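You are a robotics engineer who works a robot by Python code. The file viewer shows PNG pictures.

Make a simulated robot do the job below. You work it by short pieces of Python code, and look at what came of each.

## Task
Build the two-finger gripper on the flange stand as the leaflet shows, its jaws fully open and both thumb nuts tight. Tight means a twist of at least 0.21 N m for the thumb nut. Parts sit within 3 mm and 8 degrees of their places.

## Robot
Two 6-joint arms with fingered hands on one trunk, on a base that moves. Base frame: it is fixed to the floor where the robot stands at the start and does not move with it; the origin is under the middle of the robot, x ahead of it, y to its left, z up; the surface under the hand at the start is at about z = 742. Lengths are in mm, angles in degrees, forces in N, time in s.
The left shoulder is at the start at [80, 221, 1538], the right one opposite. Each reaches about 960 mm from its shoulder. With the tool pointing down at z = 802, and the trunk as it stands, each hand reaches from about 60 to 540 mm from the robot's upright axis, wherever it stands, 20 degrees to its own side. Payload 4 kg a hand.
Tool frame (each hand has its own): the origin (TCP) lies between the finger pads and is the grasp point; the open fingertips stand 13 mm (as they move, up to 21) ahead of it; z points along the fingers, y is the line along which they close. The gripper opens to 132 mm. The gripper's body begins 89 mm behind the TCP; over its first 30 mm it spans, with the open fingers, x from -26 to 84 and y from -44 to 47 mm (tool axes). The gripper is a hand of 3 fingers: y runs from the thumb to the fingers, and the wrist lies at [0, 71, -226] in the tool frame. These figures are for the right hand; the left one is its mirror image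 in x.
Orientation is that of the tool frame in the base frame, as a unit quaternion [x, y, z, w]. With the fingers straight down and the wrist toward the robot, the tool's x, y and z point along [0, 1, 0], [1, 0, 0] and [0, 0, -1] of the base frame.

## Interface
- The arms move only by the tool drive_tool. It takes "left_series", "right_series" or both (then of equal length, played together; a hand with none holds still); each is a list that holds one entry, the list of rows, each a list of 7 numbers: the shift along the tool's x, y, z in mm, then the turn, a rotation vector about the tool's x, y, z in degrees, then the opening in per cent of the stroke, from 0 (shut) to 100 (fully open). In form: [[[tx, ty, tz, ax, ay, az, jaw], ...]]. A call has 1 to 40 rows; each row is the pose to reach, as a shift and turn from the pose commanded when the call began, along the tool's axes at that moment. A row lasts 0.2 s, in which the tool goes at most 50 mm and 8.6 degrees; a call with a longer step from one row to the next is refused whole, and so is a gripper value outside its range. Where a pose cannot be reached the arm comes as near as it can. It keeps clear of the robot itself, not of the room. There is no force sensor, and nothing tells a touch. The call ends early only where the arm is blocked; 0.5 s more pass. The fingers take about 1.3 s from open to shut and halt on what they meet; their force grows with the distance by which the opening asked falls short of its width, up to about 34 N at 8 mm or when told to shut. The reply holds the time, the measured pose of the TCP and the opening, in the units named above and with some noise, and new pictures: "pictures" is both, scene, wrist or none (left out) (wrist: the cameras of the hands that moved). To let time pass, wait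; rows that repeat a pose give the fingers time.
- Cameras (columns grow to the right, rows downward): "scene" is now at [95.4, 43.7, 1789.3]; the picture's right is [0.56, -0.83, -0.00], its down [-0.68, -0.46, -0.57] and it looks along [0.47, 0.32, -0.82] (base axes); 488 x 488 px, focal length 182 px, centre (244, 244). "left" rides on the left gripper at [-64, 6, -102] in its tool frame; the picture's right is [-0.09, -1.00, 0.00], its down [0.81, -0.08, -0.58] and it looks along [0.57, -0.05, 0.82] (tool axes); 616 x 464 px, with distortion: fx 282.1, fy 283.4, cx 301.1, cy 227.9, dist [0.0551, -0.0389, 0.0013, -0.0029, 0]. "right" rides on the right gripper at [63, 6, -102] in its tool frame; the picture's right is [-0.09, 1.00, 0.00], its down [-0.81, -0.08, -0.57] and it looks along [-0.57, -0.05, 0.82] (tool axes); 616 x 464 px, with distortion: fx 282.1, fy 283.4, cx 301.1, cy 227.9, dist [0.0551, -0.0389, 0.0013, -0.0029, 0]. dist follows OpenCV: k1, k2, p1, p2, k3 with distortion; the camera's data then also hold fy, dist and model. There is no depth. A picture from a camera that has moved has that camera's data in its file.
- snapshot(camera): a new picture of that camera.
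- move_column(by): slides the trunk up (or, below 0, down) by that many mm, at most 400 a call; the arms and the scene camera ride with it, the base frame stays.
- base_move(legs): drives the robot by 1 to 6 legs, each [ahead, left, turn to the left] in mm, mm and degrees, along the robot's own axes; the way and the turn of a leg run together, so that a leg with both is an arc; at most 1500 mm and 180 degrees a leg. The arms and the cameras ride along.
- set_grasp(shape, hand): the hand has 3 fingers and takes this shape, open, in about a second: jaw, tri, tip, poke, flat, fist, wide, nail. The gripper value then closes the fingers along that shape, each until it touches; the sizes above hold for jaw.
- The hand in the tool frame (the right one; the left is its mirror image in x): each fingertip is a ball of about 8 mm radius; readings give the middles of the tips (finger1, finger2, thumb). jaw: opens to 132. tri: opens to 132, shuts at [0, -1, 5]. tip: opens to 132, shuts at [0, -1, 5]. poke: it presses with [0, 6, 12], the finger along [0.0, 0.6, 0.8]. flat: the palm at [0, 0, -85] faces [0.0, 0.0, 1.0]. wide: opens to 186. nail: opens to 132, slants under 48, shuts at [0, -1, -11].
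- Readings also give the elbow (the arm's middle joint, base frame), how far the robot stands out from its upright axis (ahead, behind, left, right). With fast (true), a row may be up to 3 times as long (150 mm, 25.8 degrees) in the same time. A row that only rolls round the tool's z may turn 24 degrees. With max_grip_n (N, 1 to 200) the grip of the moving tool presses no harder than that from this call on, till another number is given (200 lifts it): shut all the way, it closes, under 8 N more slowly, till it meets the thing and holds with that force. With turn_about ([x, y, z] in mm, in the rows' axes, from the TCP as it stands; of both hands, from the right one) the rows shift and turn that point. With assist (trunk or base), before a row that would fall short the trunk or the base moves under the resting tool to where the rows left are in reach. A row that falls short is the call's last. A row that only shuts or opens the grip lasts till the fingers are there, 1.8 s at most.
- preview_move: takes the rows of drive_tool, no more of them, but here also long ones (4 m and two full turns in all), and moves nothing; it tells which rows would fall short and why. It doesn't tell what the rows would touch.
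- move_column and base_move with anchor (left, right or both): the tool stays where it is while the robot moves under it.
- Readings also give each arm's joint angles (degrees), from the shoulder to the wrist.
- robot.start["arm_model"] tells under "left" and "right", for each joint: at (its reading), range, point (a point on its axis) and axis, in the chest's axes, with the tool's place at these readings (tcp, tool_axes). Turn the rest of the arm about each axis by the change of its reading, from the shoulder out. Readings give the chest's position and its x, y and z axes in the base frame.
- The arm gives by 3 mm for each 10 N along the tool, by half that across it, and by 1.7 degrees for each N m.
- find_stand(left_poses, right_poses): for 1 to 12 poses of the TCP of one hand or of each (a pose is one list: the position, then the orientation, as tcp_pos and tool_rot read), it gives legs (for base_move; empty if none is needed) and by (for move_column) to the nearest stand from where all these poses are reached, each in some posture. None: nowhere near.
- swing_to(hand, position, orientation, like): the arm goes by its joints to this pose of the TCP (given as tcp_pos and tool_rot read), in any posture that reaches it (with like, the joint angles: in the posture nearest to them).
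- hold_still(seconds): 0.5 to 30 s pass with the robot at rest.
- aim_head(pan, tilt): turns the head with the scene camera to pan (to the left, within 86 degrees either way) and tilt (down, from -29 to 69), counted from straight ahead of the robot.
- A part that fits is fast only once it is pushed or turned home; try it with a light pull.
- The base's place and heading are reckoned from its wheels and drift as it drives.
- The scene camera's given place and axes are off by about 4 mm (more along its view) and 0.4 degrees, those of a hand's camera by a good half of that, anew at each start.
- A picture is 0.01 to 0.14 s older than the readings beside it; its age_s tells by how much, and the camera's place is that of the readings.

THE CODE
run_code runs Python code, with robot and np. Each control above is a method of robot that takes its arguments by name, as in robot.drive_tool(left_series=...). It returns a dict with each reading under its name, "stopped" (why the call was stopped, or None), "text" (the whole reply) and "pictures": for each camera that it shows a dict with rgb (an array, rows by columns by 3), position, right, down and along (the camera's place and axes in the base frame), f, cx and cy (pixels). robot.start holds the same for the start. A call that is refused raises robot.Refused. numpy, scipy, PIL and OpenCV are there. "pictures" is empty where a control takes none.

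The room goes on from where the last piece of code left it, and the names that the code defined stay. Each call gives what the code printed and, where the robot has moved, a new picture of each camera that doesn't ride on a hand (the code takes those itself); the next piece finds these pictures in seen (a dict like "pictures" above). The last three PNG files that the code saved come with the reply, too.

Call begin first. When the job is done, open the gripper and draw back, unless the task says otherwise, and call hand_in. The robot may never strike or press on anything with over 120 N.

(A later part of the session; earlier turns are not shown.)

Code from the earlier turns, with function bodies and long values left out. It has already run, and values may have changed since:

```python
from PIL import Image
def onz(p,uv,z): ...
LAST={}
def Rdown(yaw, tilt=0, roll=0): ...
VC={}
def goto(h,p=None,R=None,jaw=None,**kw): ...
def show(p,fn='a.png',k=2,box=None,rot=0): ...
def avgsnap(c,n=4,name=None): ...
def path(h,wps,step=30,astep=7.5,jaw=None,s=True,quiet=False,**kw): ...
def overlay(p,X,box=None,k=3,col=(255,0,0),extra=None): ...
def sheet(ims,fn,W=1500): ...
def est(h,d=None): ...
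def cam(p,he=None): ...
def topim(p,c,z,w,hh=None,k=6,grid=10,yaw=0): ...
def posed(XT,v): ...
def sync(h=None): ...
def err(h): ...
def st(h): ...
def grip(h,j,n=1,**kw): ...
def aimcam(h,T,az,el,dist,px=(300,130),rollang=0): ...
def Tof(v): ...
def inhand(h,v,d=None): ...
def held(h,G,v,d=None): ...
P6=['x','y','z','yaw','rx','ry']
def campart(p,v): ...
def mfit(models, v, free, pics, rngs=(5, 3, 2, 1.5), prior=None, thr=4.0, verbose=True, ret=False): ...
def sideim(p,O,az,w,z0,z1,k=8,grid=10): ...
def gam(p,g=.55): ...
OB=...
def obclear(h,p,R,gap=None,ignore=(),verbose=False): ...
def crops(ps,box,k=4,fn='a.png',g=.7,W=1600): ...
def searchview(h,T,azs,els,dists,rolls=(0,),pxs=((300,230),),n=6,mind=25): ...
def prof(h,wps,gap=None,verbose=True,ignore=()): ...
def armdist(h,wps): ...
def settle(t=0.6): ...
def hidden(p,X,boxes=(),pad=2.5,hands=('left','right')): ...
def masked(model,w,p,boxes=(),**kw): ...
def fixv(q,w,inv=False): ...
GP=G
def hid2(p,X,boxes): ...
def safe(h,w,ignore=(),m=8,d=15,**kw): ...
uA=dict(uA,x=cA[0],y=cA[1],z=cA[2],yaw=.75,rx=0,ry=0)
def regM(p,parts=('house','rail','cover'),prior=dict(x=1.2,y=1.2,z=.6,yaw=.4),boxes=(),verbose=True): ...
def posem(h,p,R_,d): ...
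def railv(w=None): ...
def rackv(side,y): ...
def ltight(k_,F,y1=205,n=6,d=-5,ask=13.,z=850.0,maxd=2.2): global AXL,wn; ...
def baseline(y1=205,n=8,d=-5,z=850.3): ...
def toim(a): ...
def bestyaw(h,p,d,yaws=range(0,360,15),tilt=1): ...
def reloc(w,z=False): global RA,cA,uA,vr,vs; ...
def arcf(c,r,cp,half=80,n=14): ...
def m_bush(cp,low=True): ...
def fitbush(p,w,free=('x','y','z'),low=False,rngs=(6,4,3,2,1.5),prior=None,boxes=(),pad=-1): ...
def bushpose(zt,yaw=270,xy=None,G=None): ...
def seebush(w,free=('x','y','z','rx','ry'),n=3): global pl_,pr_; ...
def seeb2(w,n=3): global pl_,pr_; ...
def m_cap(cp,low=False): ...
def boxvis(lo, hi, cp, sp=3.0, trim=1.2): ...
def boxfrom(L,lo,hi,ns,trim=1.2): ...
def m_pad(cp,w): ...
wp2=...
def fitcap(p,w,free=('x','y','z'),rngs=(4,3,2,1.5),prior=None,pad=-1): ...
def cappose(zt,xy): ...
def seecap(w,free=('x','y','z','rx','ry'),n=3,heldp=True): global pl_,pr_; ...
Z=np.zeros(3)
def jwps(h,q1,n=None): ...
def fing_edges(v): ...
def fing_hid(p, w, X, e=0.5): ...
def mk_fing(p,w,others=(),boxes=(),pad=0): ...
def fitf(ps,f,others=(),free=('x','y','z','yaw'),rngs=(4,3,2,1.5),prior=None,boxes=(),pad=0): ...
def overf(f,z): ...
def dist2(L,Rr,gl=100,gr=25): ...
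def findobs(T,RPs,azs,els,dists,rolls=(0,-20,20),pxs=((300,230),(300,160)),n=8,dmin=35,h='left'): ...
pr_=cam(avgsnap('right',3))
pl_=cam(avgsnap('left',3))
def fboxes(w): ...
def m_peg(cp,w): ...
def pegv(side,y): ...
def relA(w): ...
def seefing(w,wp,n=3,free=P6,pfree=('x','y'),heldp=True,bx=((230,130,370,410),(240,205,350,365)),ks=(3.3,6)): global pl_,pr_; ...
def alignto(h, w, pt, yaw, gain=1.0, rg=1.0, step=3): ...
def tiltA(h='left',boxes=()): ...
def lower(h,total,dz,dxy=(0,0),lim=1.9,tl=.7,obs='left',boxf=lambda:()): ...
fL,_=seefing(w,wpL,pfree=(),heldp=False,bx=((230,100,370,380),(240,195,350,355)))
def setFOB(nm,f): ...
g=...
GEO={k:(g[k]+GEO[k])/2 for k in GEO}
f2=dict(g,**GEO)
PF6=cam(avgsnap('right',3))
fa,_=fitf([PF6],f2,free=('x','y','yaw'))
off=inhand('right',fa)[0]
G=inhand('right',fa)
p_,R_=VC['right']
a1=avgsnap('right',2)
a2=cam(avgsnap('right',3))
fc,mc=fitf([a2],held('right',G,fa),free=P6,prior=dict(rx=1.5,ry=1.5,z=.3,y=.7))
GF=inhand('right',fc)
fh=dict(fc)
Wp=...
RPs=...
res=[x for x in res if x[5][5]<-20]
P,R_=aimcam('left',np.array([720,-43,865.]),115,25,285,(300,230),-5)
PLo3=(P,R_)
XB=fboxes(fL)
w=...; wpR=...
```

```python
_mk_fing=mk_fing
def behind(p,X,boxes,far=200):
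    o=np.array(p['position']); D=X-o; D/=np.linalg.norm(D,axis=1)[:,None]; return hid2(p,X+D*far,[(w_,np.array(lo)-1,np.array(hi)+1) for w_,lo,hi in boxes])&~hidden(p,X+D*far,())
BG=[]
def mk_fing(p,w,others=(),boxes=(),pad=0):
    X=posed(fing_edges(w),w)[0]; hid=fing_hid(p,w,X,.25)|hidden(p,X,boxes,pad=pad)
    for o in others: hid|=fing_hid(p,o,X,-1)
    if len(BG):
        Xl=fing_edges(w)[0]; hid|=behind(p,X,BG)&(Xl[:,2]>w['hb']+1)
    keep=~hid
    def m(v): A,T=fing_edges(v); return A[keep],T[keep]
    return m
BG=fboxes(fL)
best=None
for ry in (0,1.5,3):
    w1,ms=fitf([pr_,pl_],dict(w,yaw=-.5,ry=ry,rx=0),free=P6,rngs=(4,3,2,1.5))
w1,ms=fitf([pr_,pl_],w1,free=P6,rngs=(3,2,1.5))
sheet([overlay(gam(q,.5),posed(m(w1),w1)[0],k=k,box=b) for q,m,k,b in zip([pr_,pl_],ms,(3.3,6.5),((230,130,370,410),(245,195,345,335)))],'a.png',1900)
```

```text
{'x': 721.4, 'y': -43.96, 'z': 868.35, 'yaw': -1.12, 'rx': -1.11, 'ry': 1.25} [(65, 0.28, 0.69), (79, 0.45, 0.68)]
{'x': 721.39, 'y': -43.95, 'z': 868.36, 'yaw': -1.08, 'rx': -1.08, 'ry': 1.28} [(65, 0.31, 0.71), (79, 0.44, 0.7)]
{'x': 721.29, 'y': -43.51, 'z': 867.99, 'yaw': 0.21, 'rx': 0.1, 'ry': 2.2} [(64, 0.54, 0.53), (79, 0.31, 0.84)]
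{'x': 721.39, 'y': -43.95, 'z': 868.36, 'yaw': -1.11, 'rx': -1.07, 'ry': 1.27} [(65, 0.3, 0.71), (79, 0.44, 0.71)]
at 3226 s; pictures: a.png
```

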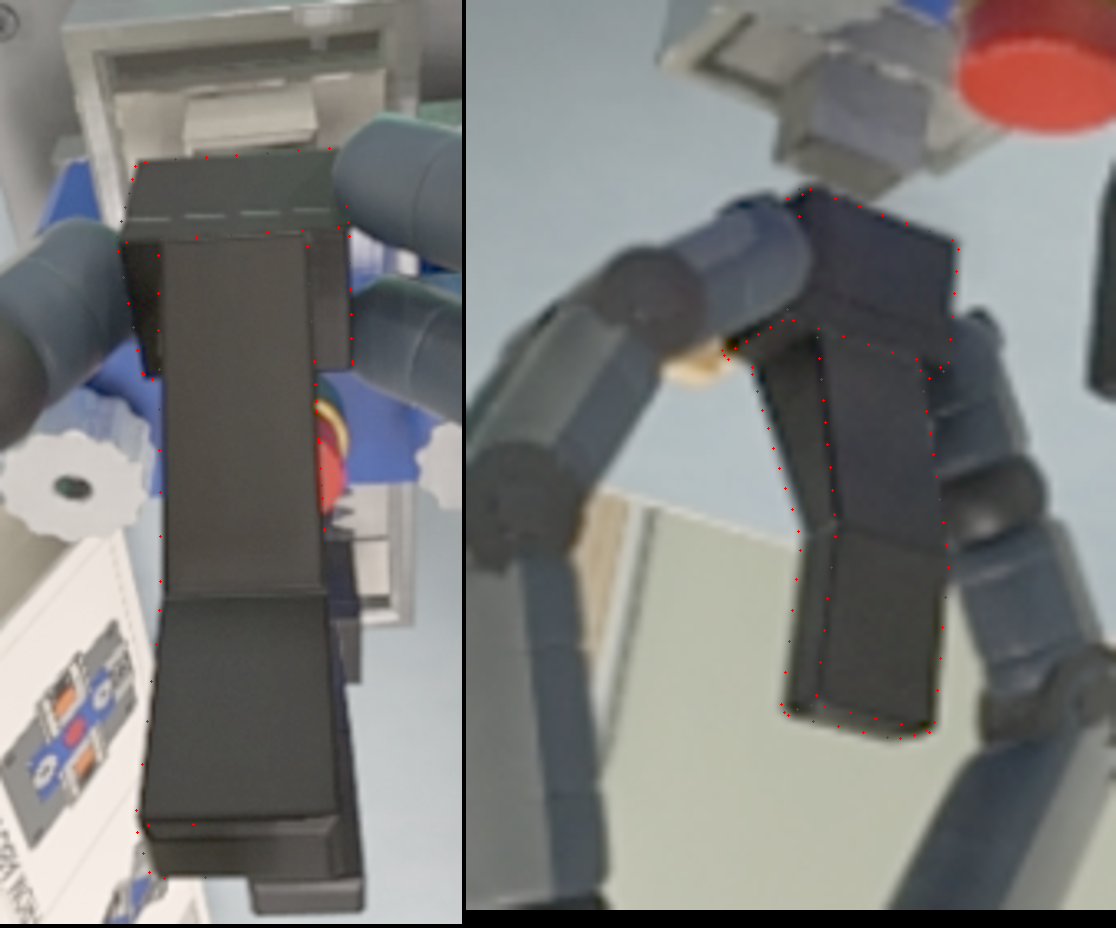

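```python
w=w1; GF=inhand('right',fixv(pr_,w,True)); bxR=((230,130,370,410),(245,185,345,325))
alignto('right',w,Tof(wpR)[0]+[0,0,4.5],uA['yaw'],rg=.9)
w,wpR=seefing(held('right',GF,fh),wpR,bx=bxR,ks=(3.3,6.5)); st('right')
```

```text
{'x': 719.77, 'y': -43.62, 'z': 861.22, 'yaw': -1.84, 'rx': 0.21, 'ry': -2.0} [(69, 0.38, 0.8), (76, 0.26, 0.76)]
{'x': 719.82, 'y': -44.85} [(19, 0.21, 0.89), (33, 0.33, 0.67)]
finger [ -0.1  -54.23 861.22] peg [ -0.04 -55.47 856.3 ] diff [-0.05  1.24  4.92] ang -1.18 0.21 -2.0 shifts [-0.7 -1.5  0.2] [ 0.1 -0.   0.3]
right p [719.49 -43.01 880.89] err [1.52 1.   0.47] [ 0.03 -0.1  -0.11] gap 26.4 q [ -56  -28    0  104  -42  -55 -106]
at 3228 s; pictures: scene, a.png
```

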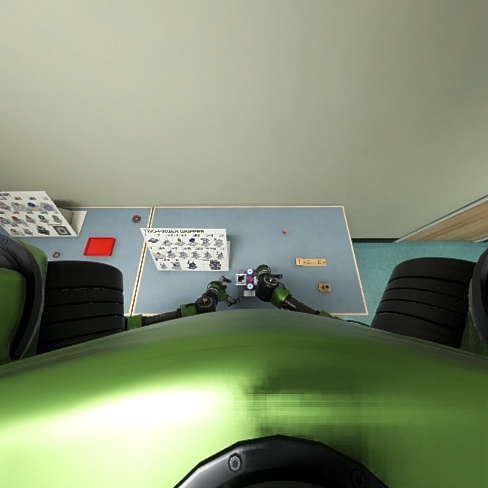

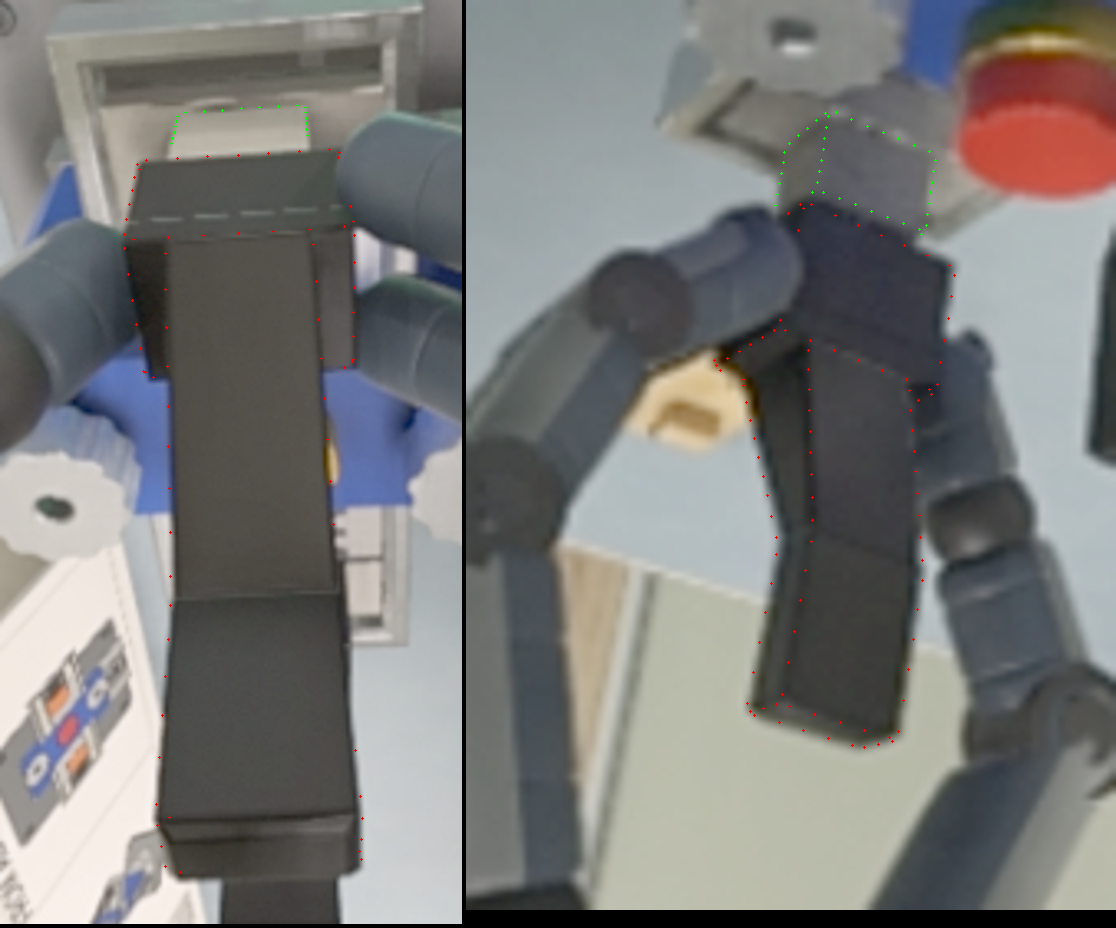

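```python
GF=inhand('right',fixv(pr_,w,True))
p_,R_=VC['right']; goto('right',p_+[0,-1.1,-2],R_,s=False,step=2,quiet=True); settle(.6)
w,wpR=seefing(held('right',GF,fh),wpR,bx=bxR,ks=(3.3,6.5),pfree=()); d=Tof(wpR)[0]-Tof(w)[0]; assert np.hypot(*d[:2])<1.6
ok=lower('right',9,1.5,dxy=d[:2]*.7,boxf=lambda:fboxes(held('right',GF,fh))+XB)
w,_=seefing(held('right',GF,fh),wpR,bx=bxR,ks=(3.3,6.5),pfree=())
```

```text
{'x': 719.9, 'y': -44.31, 'z': 859.55, 'yaw': -1.39, 'rx': 0.54, 'ry': -1.64} [(68, 0.26, 0.78), (71, 0.27, 0.82)]
finger [  0.04 -54.92 859.55] peg [ -0.04 -55.47 856.3 ] diff [0.08 0.55 3.25] ang -0.73 0.54 -1.64 shifts [-0.1 -0.7 -0.1] [ 0.1 -0.   0.3]
down 1.5 err [ 0.1 -0.7 -0.2] [-0.1 -0.1 -0.1] 26.4 tilt [-0.05  0.03]
down 3.0 err [ 0.3 -1.5 -0.3] [-0.1 -0.1 -0.1] 26.4 tilt [-0.03  0.01]
down 4.5 err [ 0.1 -0.4 -0.5] [-0.  -0.1 -0.1] 26.5 tilt [0.03 0.03]
down 6.0 err [ 0.5 -0.5 -0.3] [-0.  -0.1 -0.1] 26.5 tilt [-0.08  0.09]
down 7.5 err [ 0.1  0.1 -0.2] [-0.  -0.1 -0.1] 26.5 tilt [-0.08  0.06]
down 9.0 err [ 0.2 -0.  -0.6] [-0.  -0.1 -0.1] 26.5 tilt [-0.09  0.04]
{'x': 719.96, 'y': -44.75, 'z': 849.6, 'yaw': -1.53, 'rx': 0.29, 'ry': -1.98} [(67, 0.25, 0.81), (75, 0.26, 0.81)]
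finger [  0.1  -55.37 849.6 ] peg [ -0.04 -55.47 856.3 ] diff [ 0.14  0.1  -6.7 ] ang -0.87 0.29 -1.98 shifts [-0.3 -0.9 -0.3] [0.1 0.  0.4]
at 3236 s; pictures: scene, a.png
```

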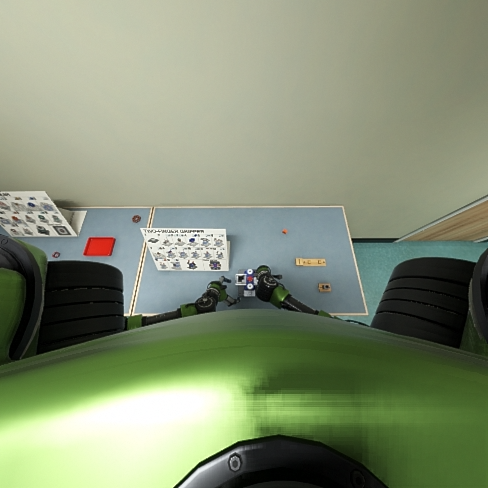

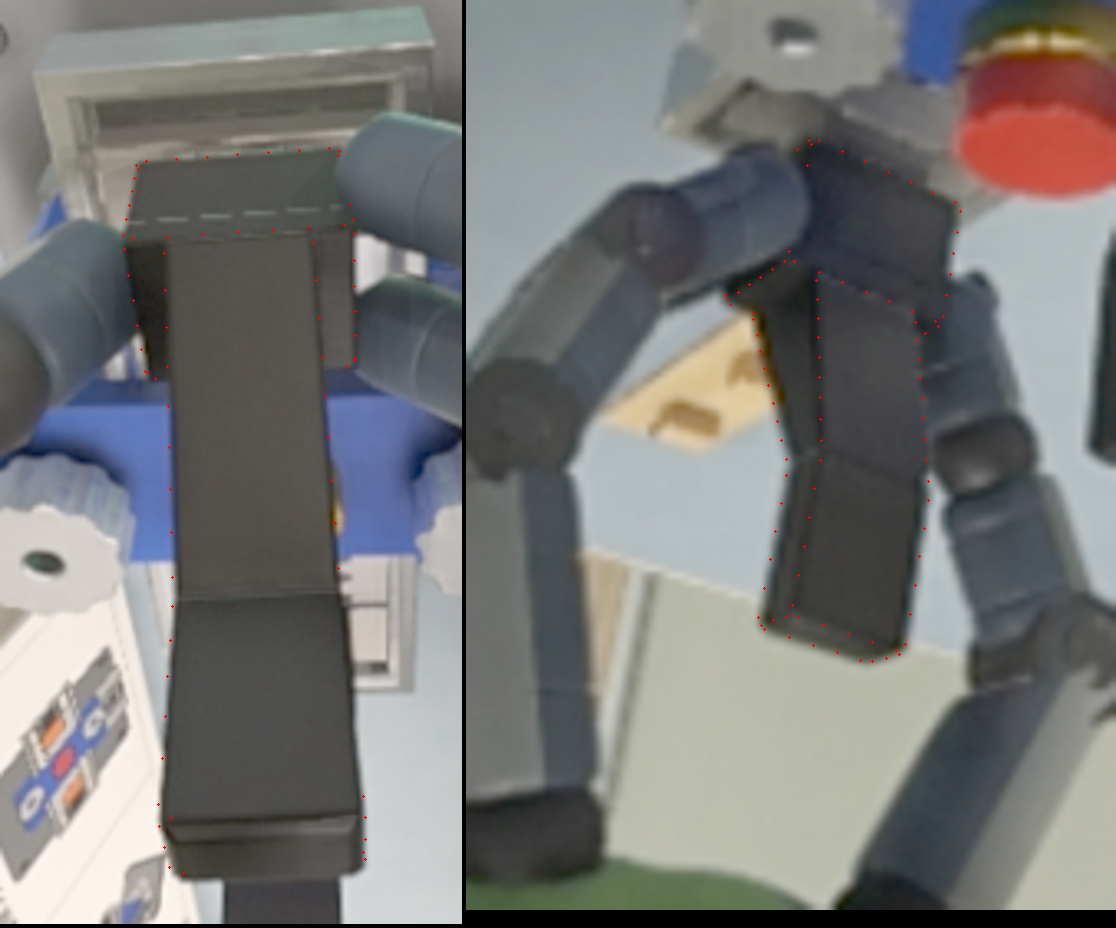

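```python
ok=lower('right',9,1.5,lim=1.6,boxf=lambda:fboxes(held('right',GF,fh))+XB)
w,_=seefing(held('right',GF,fh),wpR,bx=bxR,ks=(3.3,6.5),pfree=())
p_,R_=VC['right']; grip('right',50/1.32); settle(.5); goto('right',p_+[0,0,26],R_,s=False,step=4); settle(.5)
fR,_=seefing(w,wpR,pfree=(),heldp=False,bx=((230,100,370,380),(245,175,345,315)),ks=(3.3,6.5))
```

```text
down 1.5 err [0.  0.4 0.2] [ 0.1 -0.1 -0.1] 26.5 tilt [-0.04 -0.  ]
down 3.0 err [-0.1  0.6  0.4] [-0.  -0.1 -0.1] 26.5 tilt [-0.05 -0.08]
down 4.5 err [-0.2 -0.8  0.1] [-0.  -0.1 -0.2] 26.5 tilt [0.02 0.01]
down 6.0 err [-0.  -0.   0.9] [-0.  -0.1 -0.1] 26.5 tilt [-0.06 -0.13]
down 7.5 err [-0.1 -0.7  0.5] [-0.1 -0.1 -0.1] 26.5 tilt [ 0.01 -0.03]
down 9.0 err [-0.1 -0.7  0.6] [-0.1 -0.  -0.2] 26.5 tilt [-0.01 -0.1 ]
{'x': 720.05, 'y': -44.83, 'z': 842.35, 'yaw': -1.23, 'rx': 0.56, 'ry': -0.87} [(62, 0.33, 0.71), (76, 0.36, 0.76)]
finger [  0.2  -55.45 842.35] peg [ -0.04 -55.47 856.3 ] diff [  0.24   0.02 -13.95] ang -0.57 0.56 -0.87 shifts [-0.1 -0.3  0.6] [0.  0.  0.4]
right p [718.93 -44.39 886.72] err [1.01 1.11 0.3 ] [-0.03 -0.15 -0.06] gap 50.4 q [ -56  -29    0  105  -41  -56 -106]
{'x': 719.3, 'y': -44.81, 'z': 842.49, 'yaw': -0.73, 'rx': -0.14, 'ry': 0.19} [(88, 0.24, 0.85), (87, 0.35, 0.76)]
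finger [ -0.55 -55.43 842.49] peg [ -0.04 -55.47 856.3 ] diff [ -0.51   0.05 -13.81] ang -0.07 -0.14 0.19 shifts [-0.5 -0.8  0.7] [0.  0.  0.5]
at 3248 s; pictures: scene, a.png
```

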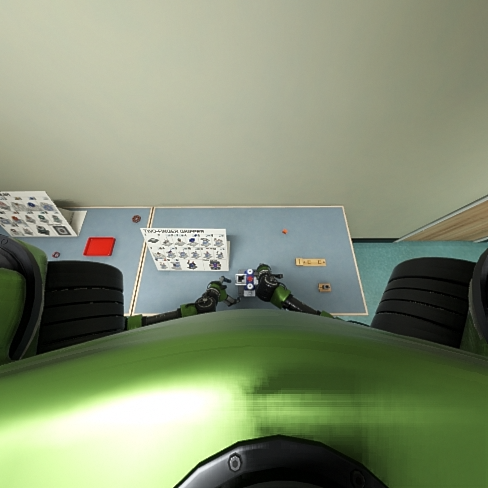

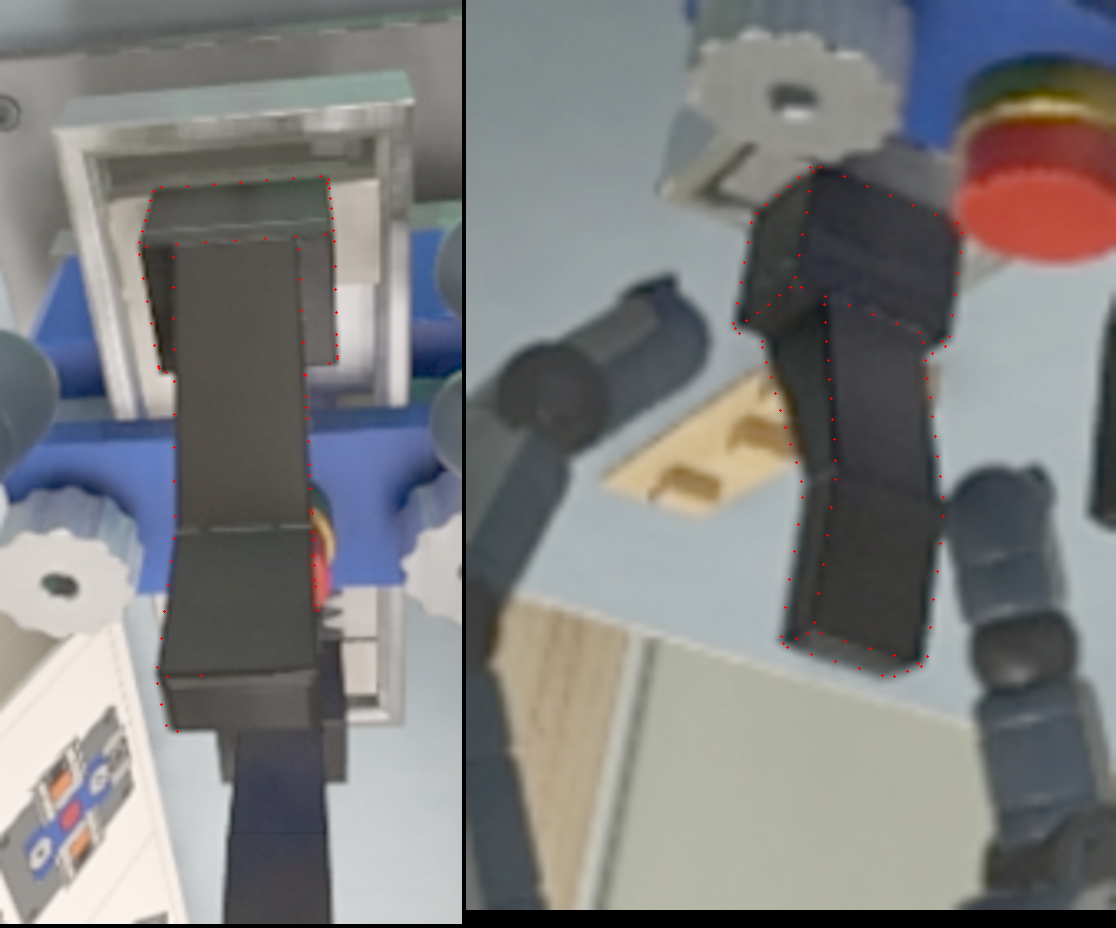

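```python
BG=[]; p_,R_=est('right'); path('right',[(p_+[0,0,6],R_),(p_+[0,-80,8],R_)],step=12); setFOB('fR',fR); XB=fboxes(fL)+fboxes(fR); grip('right',100/1.32)
TR=np.array([720,-48,843.])
out=searchview('right',TR,azs=(205,220,235,250,305,320),els=(4,10),dists=(130,150),rolls=(0,-20,20),pxs=((300,150),(300,100)),n=14,mind=14)
```

```text
right p [ 718.51 -123.87  894.55] err [-0.39  0.72 -0.06] [ 0.05 -0.03  0.  ] gap 50.4 q [ -33  -37    0  110  -34  -40 -127]
42 (250, 4, 150, 20, (300, 100)) [724. -87. 885.] [  52.  -24.    0.   72. -105.   71.  -32.]
41 (250, 4, 130, 20, (300, 100)) [731. -69. 883.] [ 42. -25.   0.  72. -99.  64. -31.]
40 (250, 4, 150, 20, (300, 150)) [718. -81. 868.] [  43.  -26.    0.   77. -108.   63.  -30.]
39 (250, 4, 130, 20, (300, 150)) [725. -62. 867.] [  32.  -27.    0.   76. -102.   55.  -29.]
38 (250, 4, 130, 0, (300, 100)) [717. -63. 887.] [ 52. -26.   0.  68. -92.  77. -56.]
38 (250, 4, 150, 0, (300, 150)) [710. -78. 870.] [  56.  -28.    0.   73. -100.   74.  -58.]
38 (250, 10, 150, 20, (300, 100)) [726. -83. 888.] [  45.  -28.    0.   80. -106.   63.  -28.]
37 (250, 4, 130, 0, (300, 150)) [717. -59. 869.] [ 41. -29.   0.  73. -89.  63. -58.]
36 (250, 10, 130, 0, (300, 100)) [719. -59. 888.] [ 43. -30.   0.  76. -90.  66. -55.]
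36 (250, 10, 130, 20, (300, 150)) [726. -60. 868.] [  24.  -30.    0.   83. -106.   45.  -22.]
36 (250, 10, 150, 0, (300, 100)) [712. -78. 892.] [  58.  -30.    0.   77. -100.   77.  -55.]
36 (250, 10, 150, 20, (300, 150)) [719. -78. 872.] [  35.  -30.    0.   84. -111.   54.  -25.]
35 (305, 10, 150, 20, (300, 150)) [744. -66. 872.] [  10.   -3.    0.   64. -125.   80.  -31.]
34 (235, 4, 150, -20, (300, 100)) [690. -70. 887.] [ -22.  -32.    0.   60.    8.   64. -118.]
at 3251 s; pictures: scene
```

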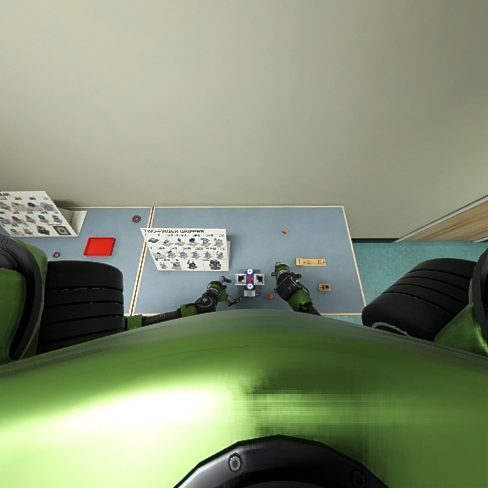

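```python
TL=np.array([720,68,843.])
out=searchview('left',TL,azs=(90,100,110,120),els=(3,8),dists=(130,150,170),rolls=(0,-20,20,35),pxs=((300,150),(300,100)),n=0,mind=14)
out=[x for x in out if x[4][5]<-18 and x[4][0]>-90]; out.sort(key=lambda x:(x[1][2],x[1][1],-x[0]))
for x in out[:12]: print(x[0],x[1],x[2].round(),x[4].round(),prof('left',[(x[2]+[0,35,15],x[3]),(x[2],x[3])],verbose=False))
```

```text
jump at [696. 109. 913.] [ -42.  -45.    0.   99. -101.  -21.    0.] [-10. -43.   0.  95. -30.  15. -85.]
28 (120, 8, 130, 0, (300, 100)) [717.  81. 888.] [ -48.  -33.    0.   75. -136.  -41.   50.] -98
jump at [679. 114. 902.] [-140.  -43.    0.   95.  -55.  -99.    7.] [  -5.  -44.    0.   90.  -33.   31. -106.]
31 (110, 3, 150, 35, (300, 150)) [697.  94. 867.] [ -75.  -26.    0.   53. -133.  -77.   29.] -98
jump at [669. 111. 916.] [-130.  -45.    0.  100.  -59.  -90.    2.] [-175.  -44.    0.   96.  -29. -117.   29.]
17 (110, 3, 150, 35, (300, 100)) [687.  95. 883.] [ -90.  -25.    0.   47. -125.  -89.   36.] -98
jump at [692. 120. 900.] [-40. -45.   0. 100. -91. -20. -14.] [  2. -44.   0.  95. -65.  19. -61.]
28 (120, 8, 150, 0, (300, 150)) [707.  95. 873.] [ -42.  -36.    0.   80. -136.  -32.   41.] -98
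jump at [681. 115. 902.] [-132.  -44.    0.   95.  -61.  -93.    1.] [  -9.  -44.    0.   90.  -27.   30. -112.]
26 (110, 8, 150, 35, (300, 150)) [698.  92. 870.] [ -81.  -30.    0.   62. -125.  -73.   20.] -98
31 (120, 3, 170, 0, (300, 100)) [695. 119. 889.] [ -70.  -35.    0.   69. -120.  -60.   52.] 72.28886239432609
jump at [672. 121. 907.] [-132.  -45.    0.   99.  -56.  -93.    2.] [ -1. -46.   0.  95. -44.  27. -96.]
28 (110, 3, 170, 35, (300, 150)) [690. 113. 868.] [ -72.  -28.    0.   54. -136.  -78.   31.] -98
jump at [663. 115. 919.] [-113.  -47.    0.  104.  -63.  -78.   -7.] [-158.  -46.    0.  100.  -41. -108.   17.]
26 (110, 3, 170, 35, (300, 100)) [680. 114. 884.] [ -81.  -26.    0.   47. -132.  -88.   39.] -98
jump at [674. 122. 909.] [-63. -47.   0. 105. -71. -39. -23.] [ -29.  -47.    0.  101. -107.  -10.   -4.]
23 (120, 3, 170, 0, (300, 150)) [696. 114. 871.] [ -84.  -36.    0.   74. -100.  -61.   36.] -98
jump at [674. 122. 907.] [-128.  -45.    0.  100.  -60.  -90.   -2.] [  -5.  -46.    0.   95.  -37.   25. -103.]
31 (110, 8, 170, 35, (300, 150)) [691. 111. 873.] [ -73.  -32.    0.   63. -133.  -70.   24.] -98
jump at [678. 125. 919.] [-51. -48.   0. 104. -83. -28. -15.] [-107.  -48.    0.  100.  -67.  -72.   10.]
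28 (120, 8, 170, 0, (300, 100)) [697. 115. 894.] [ -75.  -38.    0.   76. -109.  -58.   41.] -98
jump at [665. 116. 920.] [-110.  -47.    0.  104.  -65.  -75.  -10.] [-156.  -46.    0.  100.  -42. -107.   14.]
24 (110, 8, 170, 35, (300, 100)) [682. 111. 889.] [ -83.  -31.    0.   58. -130.  -80.   31.] -98
at 3251 s; pictures: none, as the robot has not moved
```

```python
P,R_=aimcam('left',TL,120,3,170,(300,100),0); safe('left',[(P+[0,35,15],R_),(P,R_)]); settle(.5)
pl_=regM(cam(avgsnap('left',6)),boxes=XB)
sheet([Image.fromarray(gam(pl_,.6)['rgb']),sideim(gam(pl_,.5),[710,74],120,30,825,870,k=20,grid=5)],'a.png',1900)
```

```text
margin 18.1 leaflet 102 obst 42 j6 37 q [ -70.  -35.    0.   69. -120.  -60.   52.]
armdist 161
left p [694.6  121.61 886.49] err [-0.66  2.6  -2.81] [ 0.    0.05 -0.1 ] gap 73.4 q [ -66  -36    0   69 -124  -58   53]
regM left [-0.26 -0.84  0.2 ] -0.21 275
at 3254 s; pictures: scene, a.png
```

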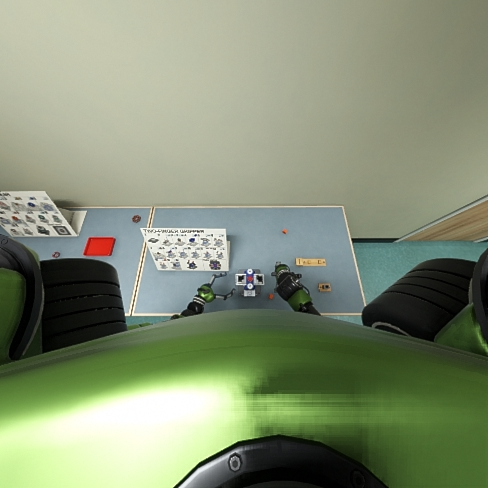

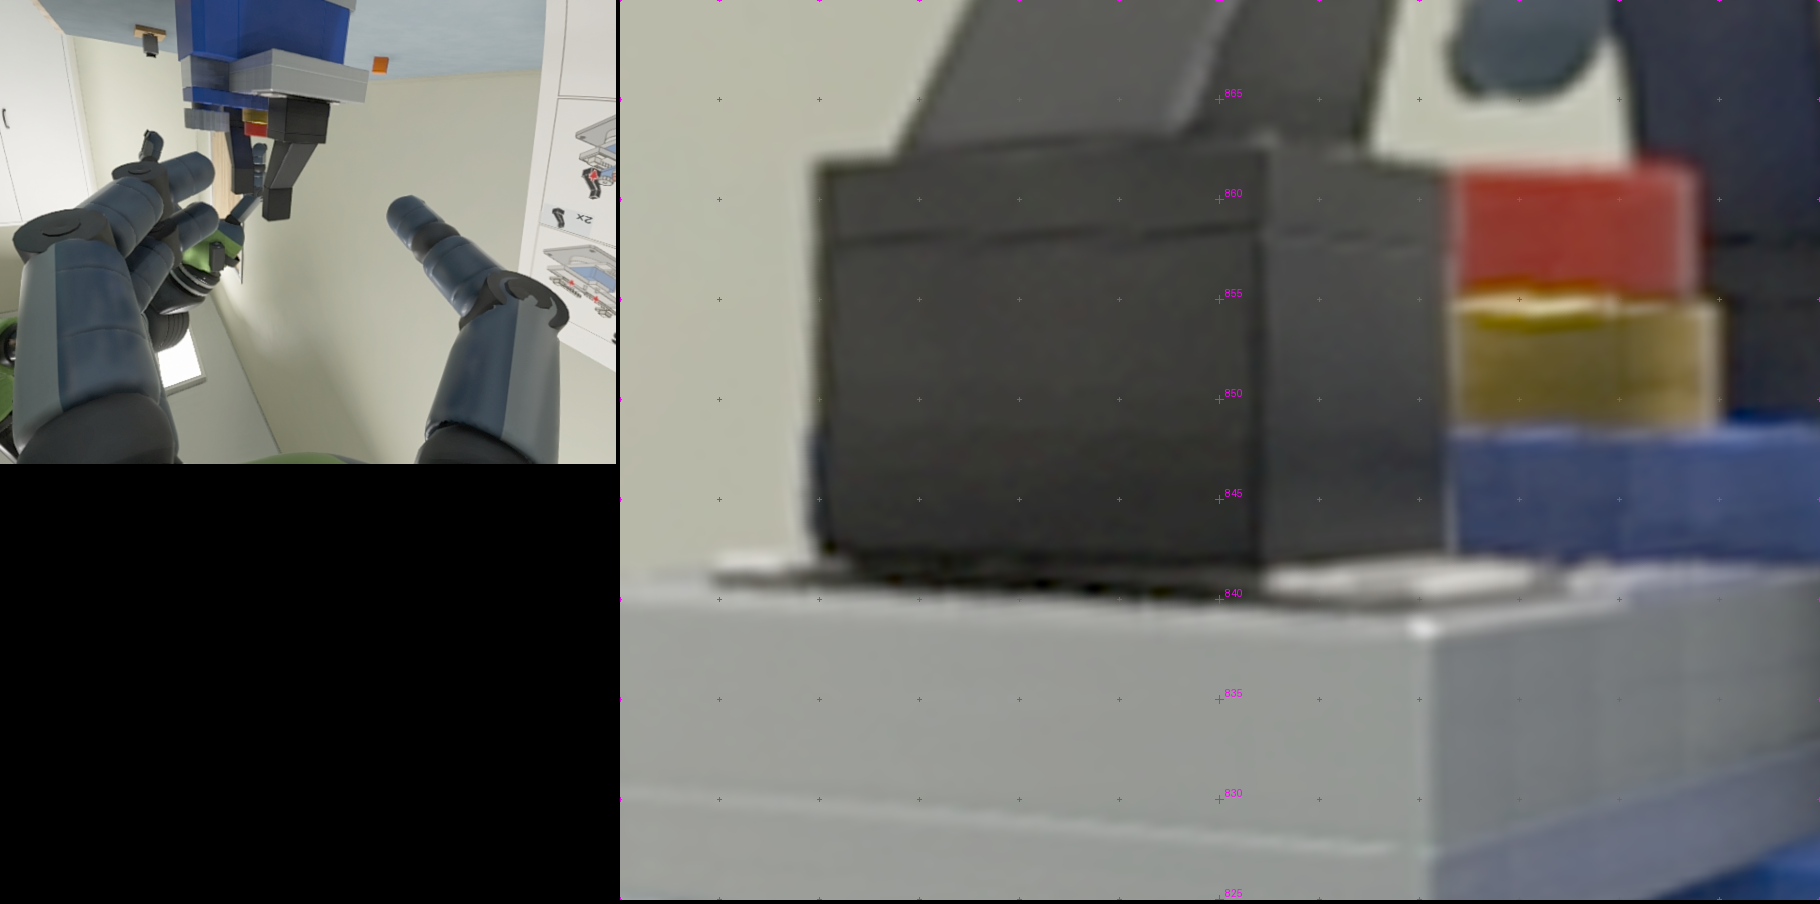

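```python
sync('left'); p_,R_=VC['left']; safe('left',[(p_+[-5,45,20],R_)])
W_=[(np.array([660,-135,860.]),Rdown(150,1)),(np.array([645,-128,835.]),Rdown(135,1))]
safe('right',W_); settle(.5); PP1=cam(avgsnap('right',3)); show(gam(PP1,.7),'a.png',2)
```

```text
margin 24.1 leaflet 105 obst 49 j6 63 q [ -80.  -42.    0.   73. -111.  -65.   52.]
armdist 195
left p [689.79 165.47 906.46] err [ 0.26 -0.31 -0.53] [-0.03  0.12 -0.11] gap 73.4 q [ -77  -42    0   74 -114  -64   52]
margin 28.8 leaflet 255 obst 57 j6 44 q [-65. -31.   0.  97. -38. -84. -59.]
armdist 190
right p [ 646.05 -128.14  835.52] err [ 1.05 -0.14  0.52] [ 0.09  0.13 -0.14] gap 98.6 q [-65 -32   0  97 -38 -84 -59]
at 3257 s; pictures: scene, a.png
```

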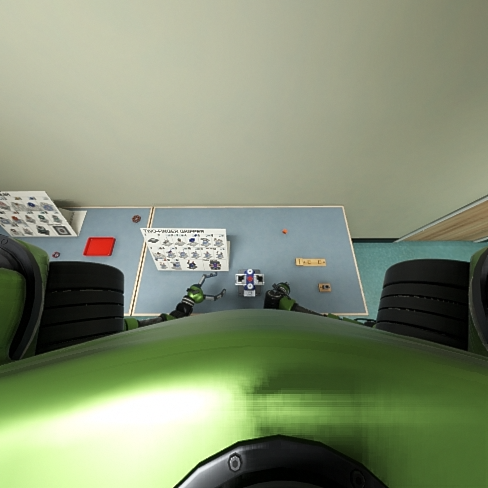

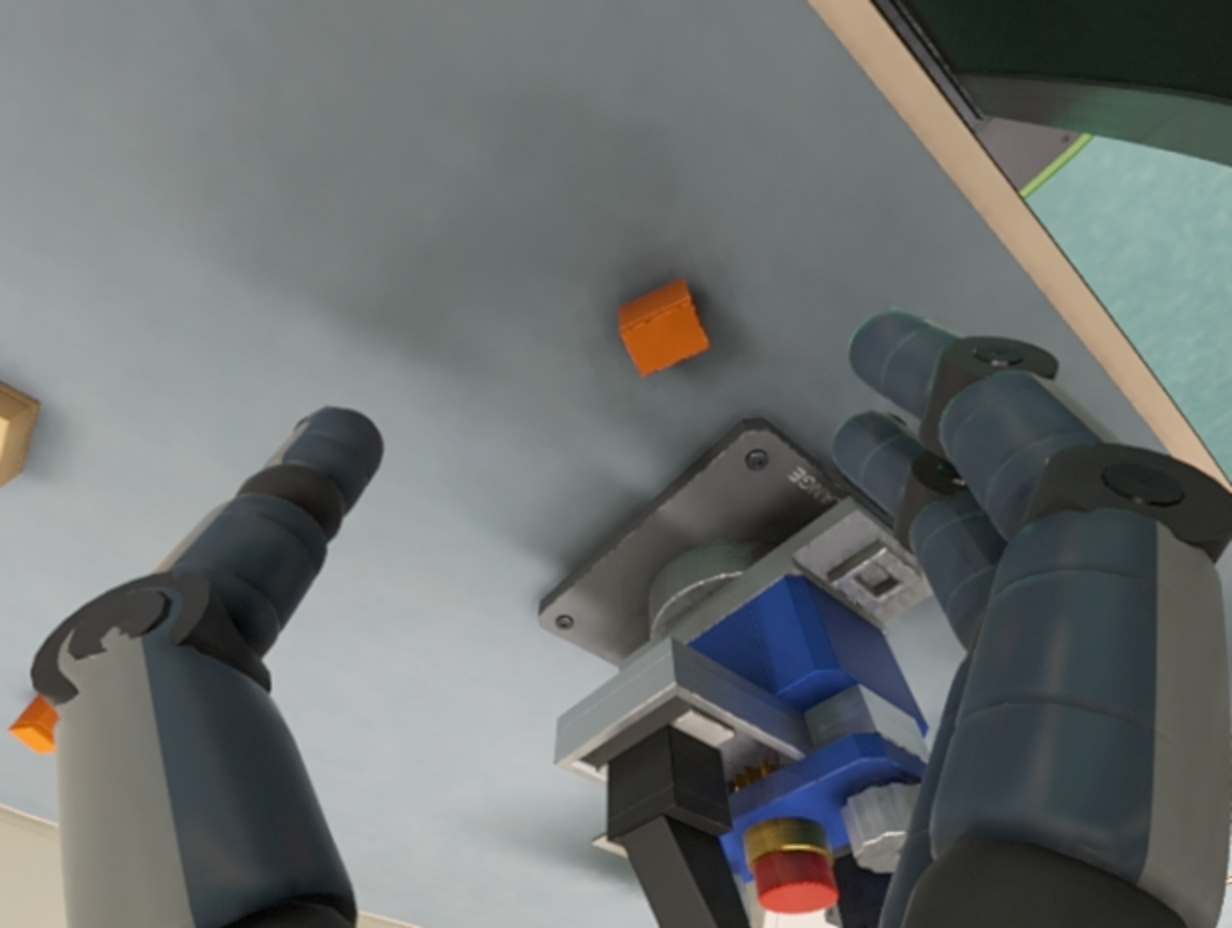

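```python
safe('right',[(np.array([672,-118,800.]),Rdown(150,1))]); settle(.5); PP2=cam(avgsnap('right',3))
c1=np.array(onz(PP1,[[333,168]],762)).reshape(-1)[:3]; print(c1)
sheet([topim(gam(PP1,.7),c1,764.3,25,k=12,grid=5),topim(gam(PP2,.7),c1,764.3,25,k=12,grid=5)]+[overlay(gam(PP2,.7),np.array([c1+[30,30,20],c1-[30,30,20]]),k=5)],'a.png',1900)
```

```text
margin 35.4 leaflet 247 obst 17 j6 67 q [-59. -28.   0.  88. -45. -67. -70.]
armdist 174
right p [ 670.55 -118.61  799.66] err [-1.45 -0.61 -0.34] [-0.25  0.25  0.2 ] gap 98.6 q [-59 -29   0  88 -45 -67 -70]
[ 641.11 -107.62  762.  ]
at 3259 s; pictures: scene, a.png
```

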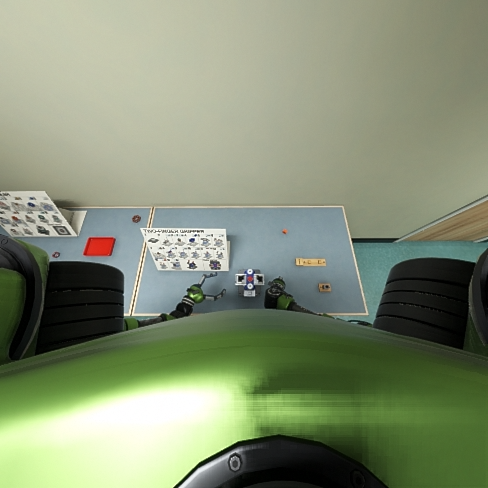

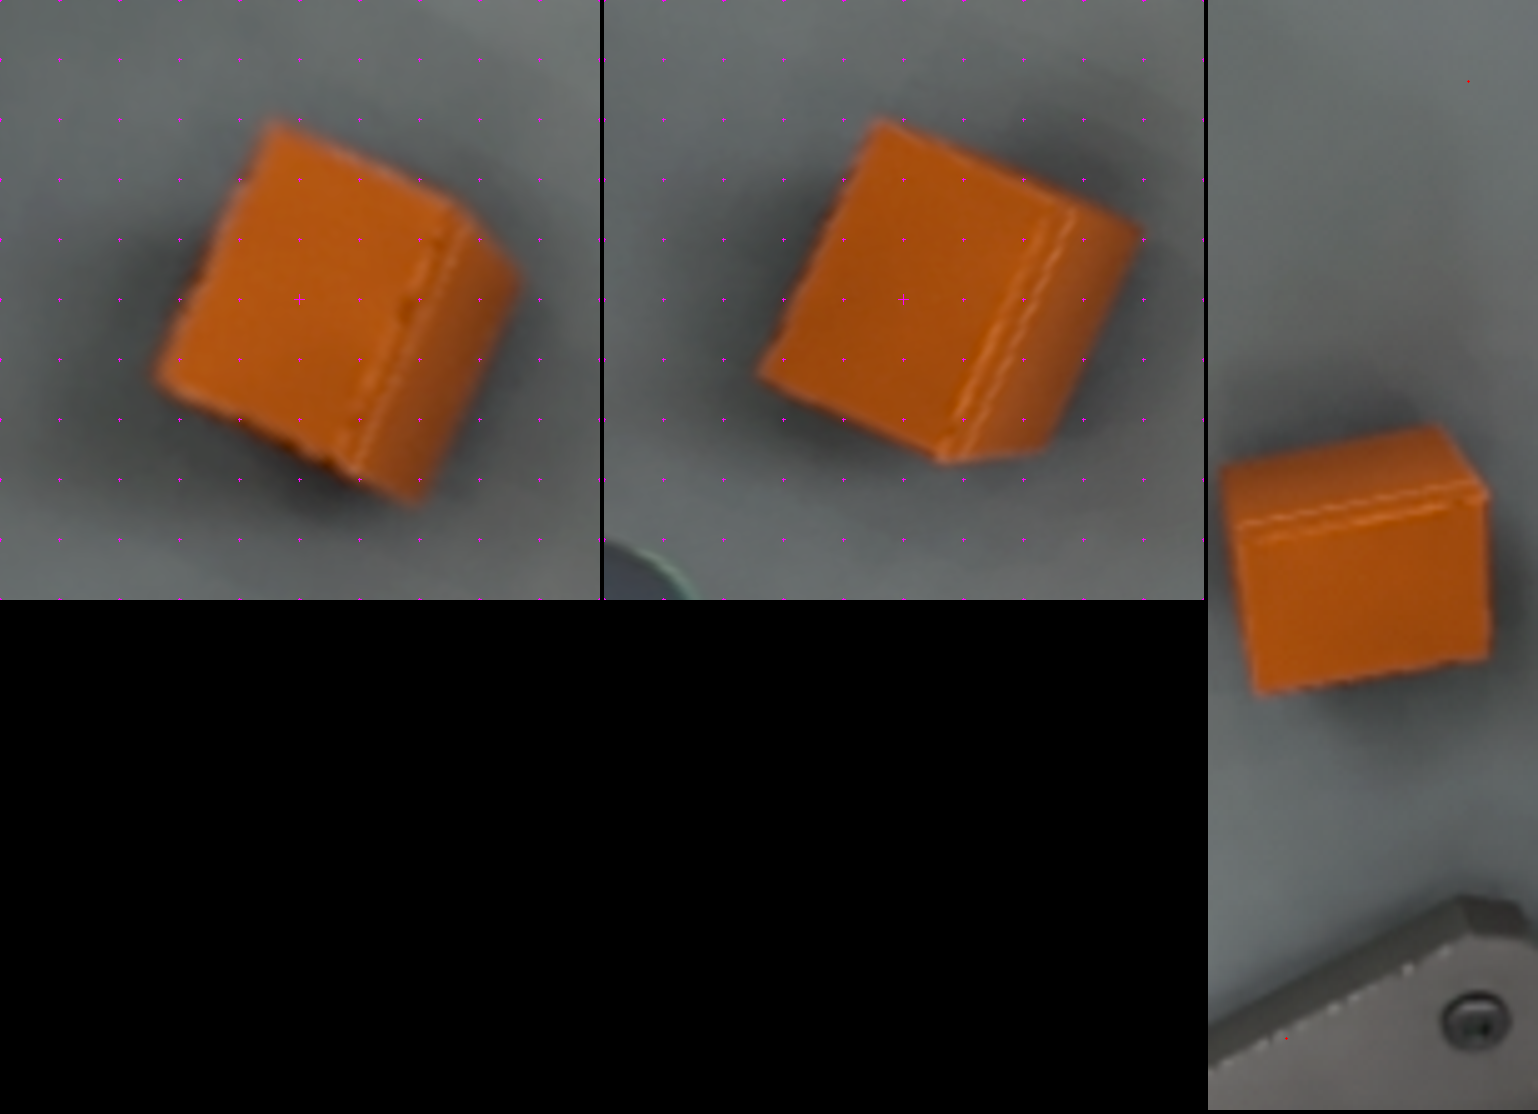

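```python
wp1=dict(wp2,x=641.9,y=-107.5,z=764.5,yaw=-23,a=12.,b=8.1,H=23.)
def fitpad(ps,w,free=('x','y','z','yaw'),rngs=(4,3,2,1.5),prior=None,boxes=(),pad=0):
    for it in range(2):
        ms=[masked(m_pad(campart(q,w),w),w,q,boxes,pad=pad) for q in ps]; w=mfit(ms,w,list(free),ps,rngs=rngs if it==0 else (2,1.5),thr=3,prior=prior,verbose=(it==1))
    return w,ms
wp1,ms=fitpad([PP1,PP2],wp1,('x','y','z','yaw','a','b'))
OB['pad1']=(wp1['x']-14.5,wp1['x']+14.5,wp1['y']-12.5,wp1['y']+12.5,765)
for y in (67,247):
    P=np.array([wp1['x'],wp1['y'],759.]); print(y,posem('right',P,Rdown(y,1),Z),obclear('right',P,Rdown(y,1),40,ignore=('pad1','table')))
for y in (90,270):
    for P in ((720,-25,916),(720,-25,950),(720,45,916),(720,45,950)): m_,q=posem('right',np.array(P,float),Rdown(y,1),Z); print(y,P,round(m_),q.round())
for dz in (0,-80,-120):
    for y in (141.7,321.7): m_,q=posem('right',np.array([1043,-216,759.]),Rdown(y,1),np.array([0,0,dz])); print('pad2',dz,y,round(m_),None if q is None else q.round())
```

```text
{'x': 642.08, 'y': -107.55, 'z': 763.15, 'yaw': -24.41, 'a': 12.06, 'b': 8.5} [(65, 0.21, 0.86), (66, 0.29, 0.76)]
67 (np.float64(19.13919449387521), array([-49.25, -14.71,   0.  ,  70.9 , -11.42, -95.86, -14.64])) (np.float64(3.4794356171260716), 'stand')
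247 (np.float64(28.009495032293643), array([-13.4 , -30.56,   0.  ,  79.89,  58.69, -38.01,  82.2 ])) (np.float64(14.316360445580113), 'stand')
90 (720, -25, 916) -3 [ -53.  -11.    0.   97.  -26. -118.  -43.]
90 (720, -25, 950) -8 [ -53.  -12.    0.  103.  -28. -123.  -46.]
90 (720, 45, 916) -6 [ -60.   -2.    0.   88.  -23. -121.  -36.]
90 (720, 45, 950) -11 [ -60.   -3.    0.   95.  -24. -126.  -39.]
270 (720, -25, 916) 39 [-27. -26.   0. 108.  39. -67. 107.]
270 (720, -25, 950) 32 [-27. -27.   0. 115.  38. -71. 110.]
270 (720, 45, 916) 43 [-42. -20.   0. 104.  34. -59. 121.]
270 (720, 45, 950) 37 [-42. -21.   0. 110.  33. -64. 124.]
pad2 0 141.7 -99 None
pad2 0 321.7 -99 None
pad2 -80 141.7 32 [  -3.   17.    0.   50.  -41.  -42. -114.]
pad2 -80 321.7 -99 None
pad2 -120 141.7 39 [  -3.   13.    0.   63.  -35.  -49. -121.]
pad2 -120 321.7 -99 None
at 3259 s; pictures: none, as the robot has not moved
```

```python
grip('right',40/1.32)
yp=wp1['yaw']+270; Rp=Rdown(yp,1)
def overp(w,z,R_): return np.r_[w['x'],w['y'],z]-np.r_[(R_@[0,-.3,5])[:2],0]
W_=[(np.array([690,-170,840.]),Rdown(140,-5)),(np.array([740,-210,840.]),Rdown(80,-14)),(np.array([750,-220,840.]),Rdown(20,-16)),(np.array([730,-210,840.]),Rdown(320,-12)),(np.array([670,-160,835.]),Rdown(265,-3)),(overp(wp1,815,Rp),Rp)]
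safe('right',W_,step=25,astep=7); settle(.5); PP3=cam(avgsnap('right',3))
wp1,ms=fitpad([PP3],wp1,('x','y','yaw')); print(inhand('right',wp1)[0])
Rp=Rdown(wp1['yaw']+270,1); safe('right',[(overp(wp1,785,Rp),Rp)],ignore=('pad1',),step=8); settle(.5); PP4=cam(avgsnap('right',3))
wp1,ms=fitpad([PP3,PP4],wp1,('x','y','z','yaw','H'),prior=dict(z=1,H=.5)); print(inhand('right',wp1)[0])
sheet([overlay(gam(q,.7),posed(m(wp1),wp1)[0],k=7) for q,m in zip([PP3,PP4],ms)],'a.png',1900)
```

```text
margin 16.1 leaflet 227 obst 20 j6 42 q [-14. -37.   0.  94.  50. -42.  94.]
armdist 178
right p [ 641.97 -109.15  813.69] err [ 0.05 -1.25 -1.31] [-0.03 -0.07 -0.14] gap 41.6 q [-12 -37   0  94  51 -42  92]
{'x': 641.34, 'y': -107.69, 'yaw': -24.63} [(50, 0.21, 0.94)]
[-1.57  0.1  50.61]
margin 30.8 leaflet 216 obst 16 j6 39 q [-14. -34.   0.  87.  55. -39.  89.]
armdist 182
right p [ 639.34 -107.31  784.91] err [-1.84  0.74 -0.09] [-0.05 -0.1   0.19] gap 41.6 q [-14 -34   0  87  55 -38  88]
{'x': 641.25, 'y': -107.68, 'z': 762.91, 'yaw': -24.44, 'H': 22.89} [(50, 0.21, 0.96), (50, 0.2, 0.94)]
[ 0.85  0.83 22.17]
at 3273 s; pictures: scene, a.png
```

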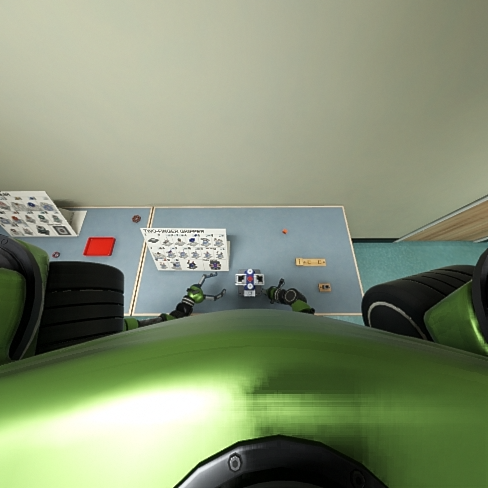

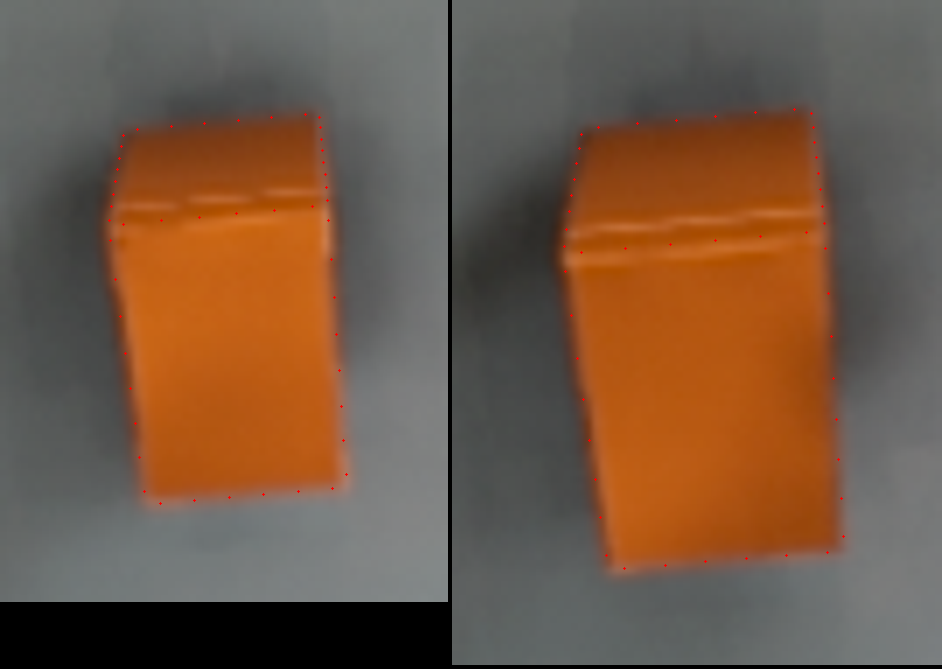

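```python
def pickpad(w,Rp,F=5):
    global GP,ph_
    e=err('right')[0]; zt=w['z']-4.5
    goto('right',overp(w,zt+5,Rp)-e*[.8,.8,.7],Rp,s=False,step=5); settle(.5); a=cam(avgsnap('right',3))
    w,ms=fitpad([PP4,a],w,('x','y','z','yaw'),prior=dict(z=1)); w,ms=fitpad([a],w,('x','y','yaw')); off=inhand('right',w)[0]; print(off)
    d=Rp@np.array([off[0],off[1]+.3,0]); p_,R_=VC['right']; goto('right',p_+[d[0]*.8,d[1]*.8,-(off[2]+4.5)],R_,s=False,step=2); settle(.5)
    a=cam(avgsnap('right',2)); w,ms=fitpad([a],w,('x','y','yaw')); off=inhand('right',w)[0]; print(off); assert abs(off[0])<1.6 and abs(off[1])<2.5
    print(grip('right',8/1.32,max_grip_n=F)); settle(.6)
    a=cam(avgsnap('right',2)); w,ms=fitpad([a],w,('x','y','yaw')); G=inhand('right',w); print(G[0])
    p_,R_=VC['right']; goto('right',p_+[0,0,6],R_,s=False,step=3); settle(1); a1=avgsnap('right',2); settle(7)
    a2=cam(avgsnap('right',3)); w,ms=fitpad([a2],held('right',G,w),P6,prior=dict(z=.3,rx=2,ry=2)); GP=inhand('right',w); ph_=dict(w); print(GP[0],LAST['right_finger_gap'],LAST['right_fingertips'])
    sheet(crops([a1],(220,130,400,290),5,fn=None)+[overlay(gam(a2,.7),posed(ms[0](w),w)[0],k=5,box=(220,130,400,290))],'a.png',1900)
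pickpad(wp1,Rp)
```

```text
right p [ 640.91 -108.37  763.78] err [-0.63  0.56  0.44] [-0.03 -0.11  0.14] gap 41.6 q [-13 -32   0  82  59 -38  83]
{'x': 641.18, 'y': -107.72, 'z': 763.06, 'yaw': -24.7} [(50, 0.23, 0.88), (50, 0.26, 0.9)]
{'x': 641.08, 'y': -107.73, 'yaw': -24.85} [(50, 0.25, 0.96)]
[-0.59 -0.32  0.43]
right p [ 641.79 -107.28  758.91] err [0.67 1.43 0.49] [-0.02 -0.14  0.19] gap 41.6 q [-14 -31   0  80  60 -37  82]
{'x': 641.33, 'y': -107.67, 'yaw': -24.62} [(50, 0.23, 1.0)]
[-0.4   0.43 -4.16]
(14.7, array([[ 12.7,  15.4,   4.4],
       [-12.4,  16.2,   6. ],
       [  0.3, -15. ,   3.4]]))
{'x': 640.04, 'y': -107.65, 'yaw': -24.08} [(45, 0.23, 0.78)]
[-0.31  0.07 -4.36]
right p [ 641.5  -108.23  764.14] err [ 0.38  0.48 -0.28] [-0.07 -0.18  0.15] gap 14.4 q [-13 -32   0  82  58 -37  83]
{'x': 641.56, 'y': -107.14, 'z': 768.53, 'yaw': -24.89, 'rx': 0.16, 'ry': -0.0} [(47, 0.17, 0.89)]
[-0.32 -1.12 -4.34] 14.7 [[12.7, 15.4, 4.4], [-12.3, 14.2, 5.0], [0.2, -15.8, 3.3]]
at 3287 s; pictures: scene, a.png
```

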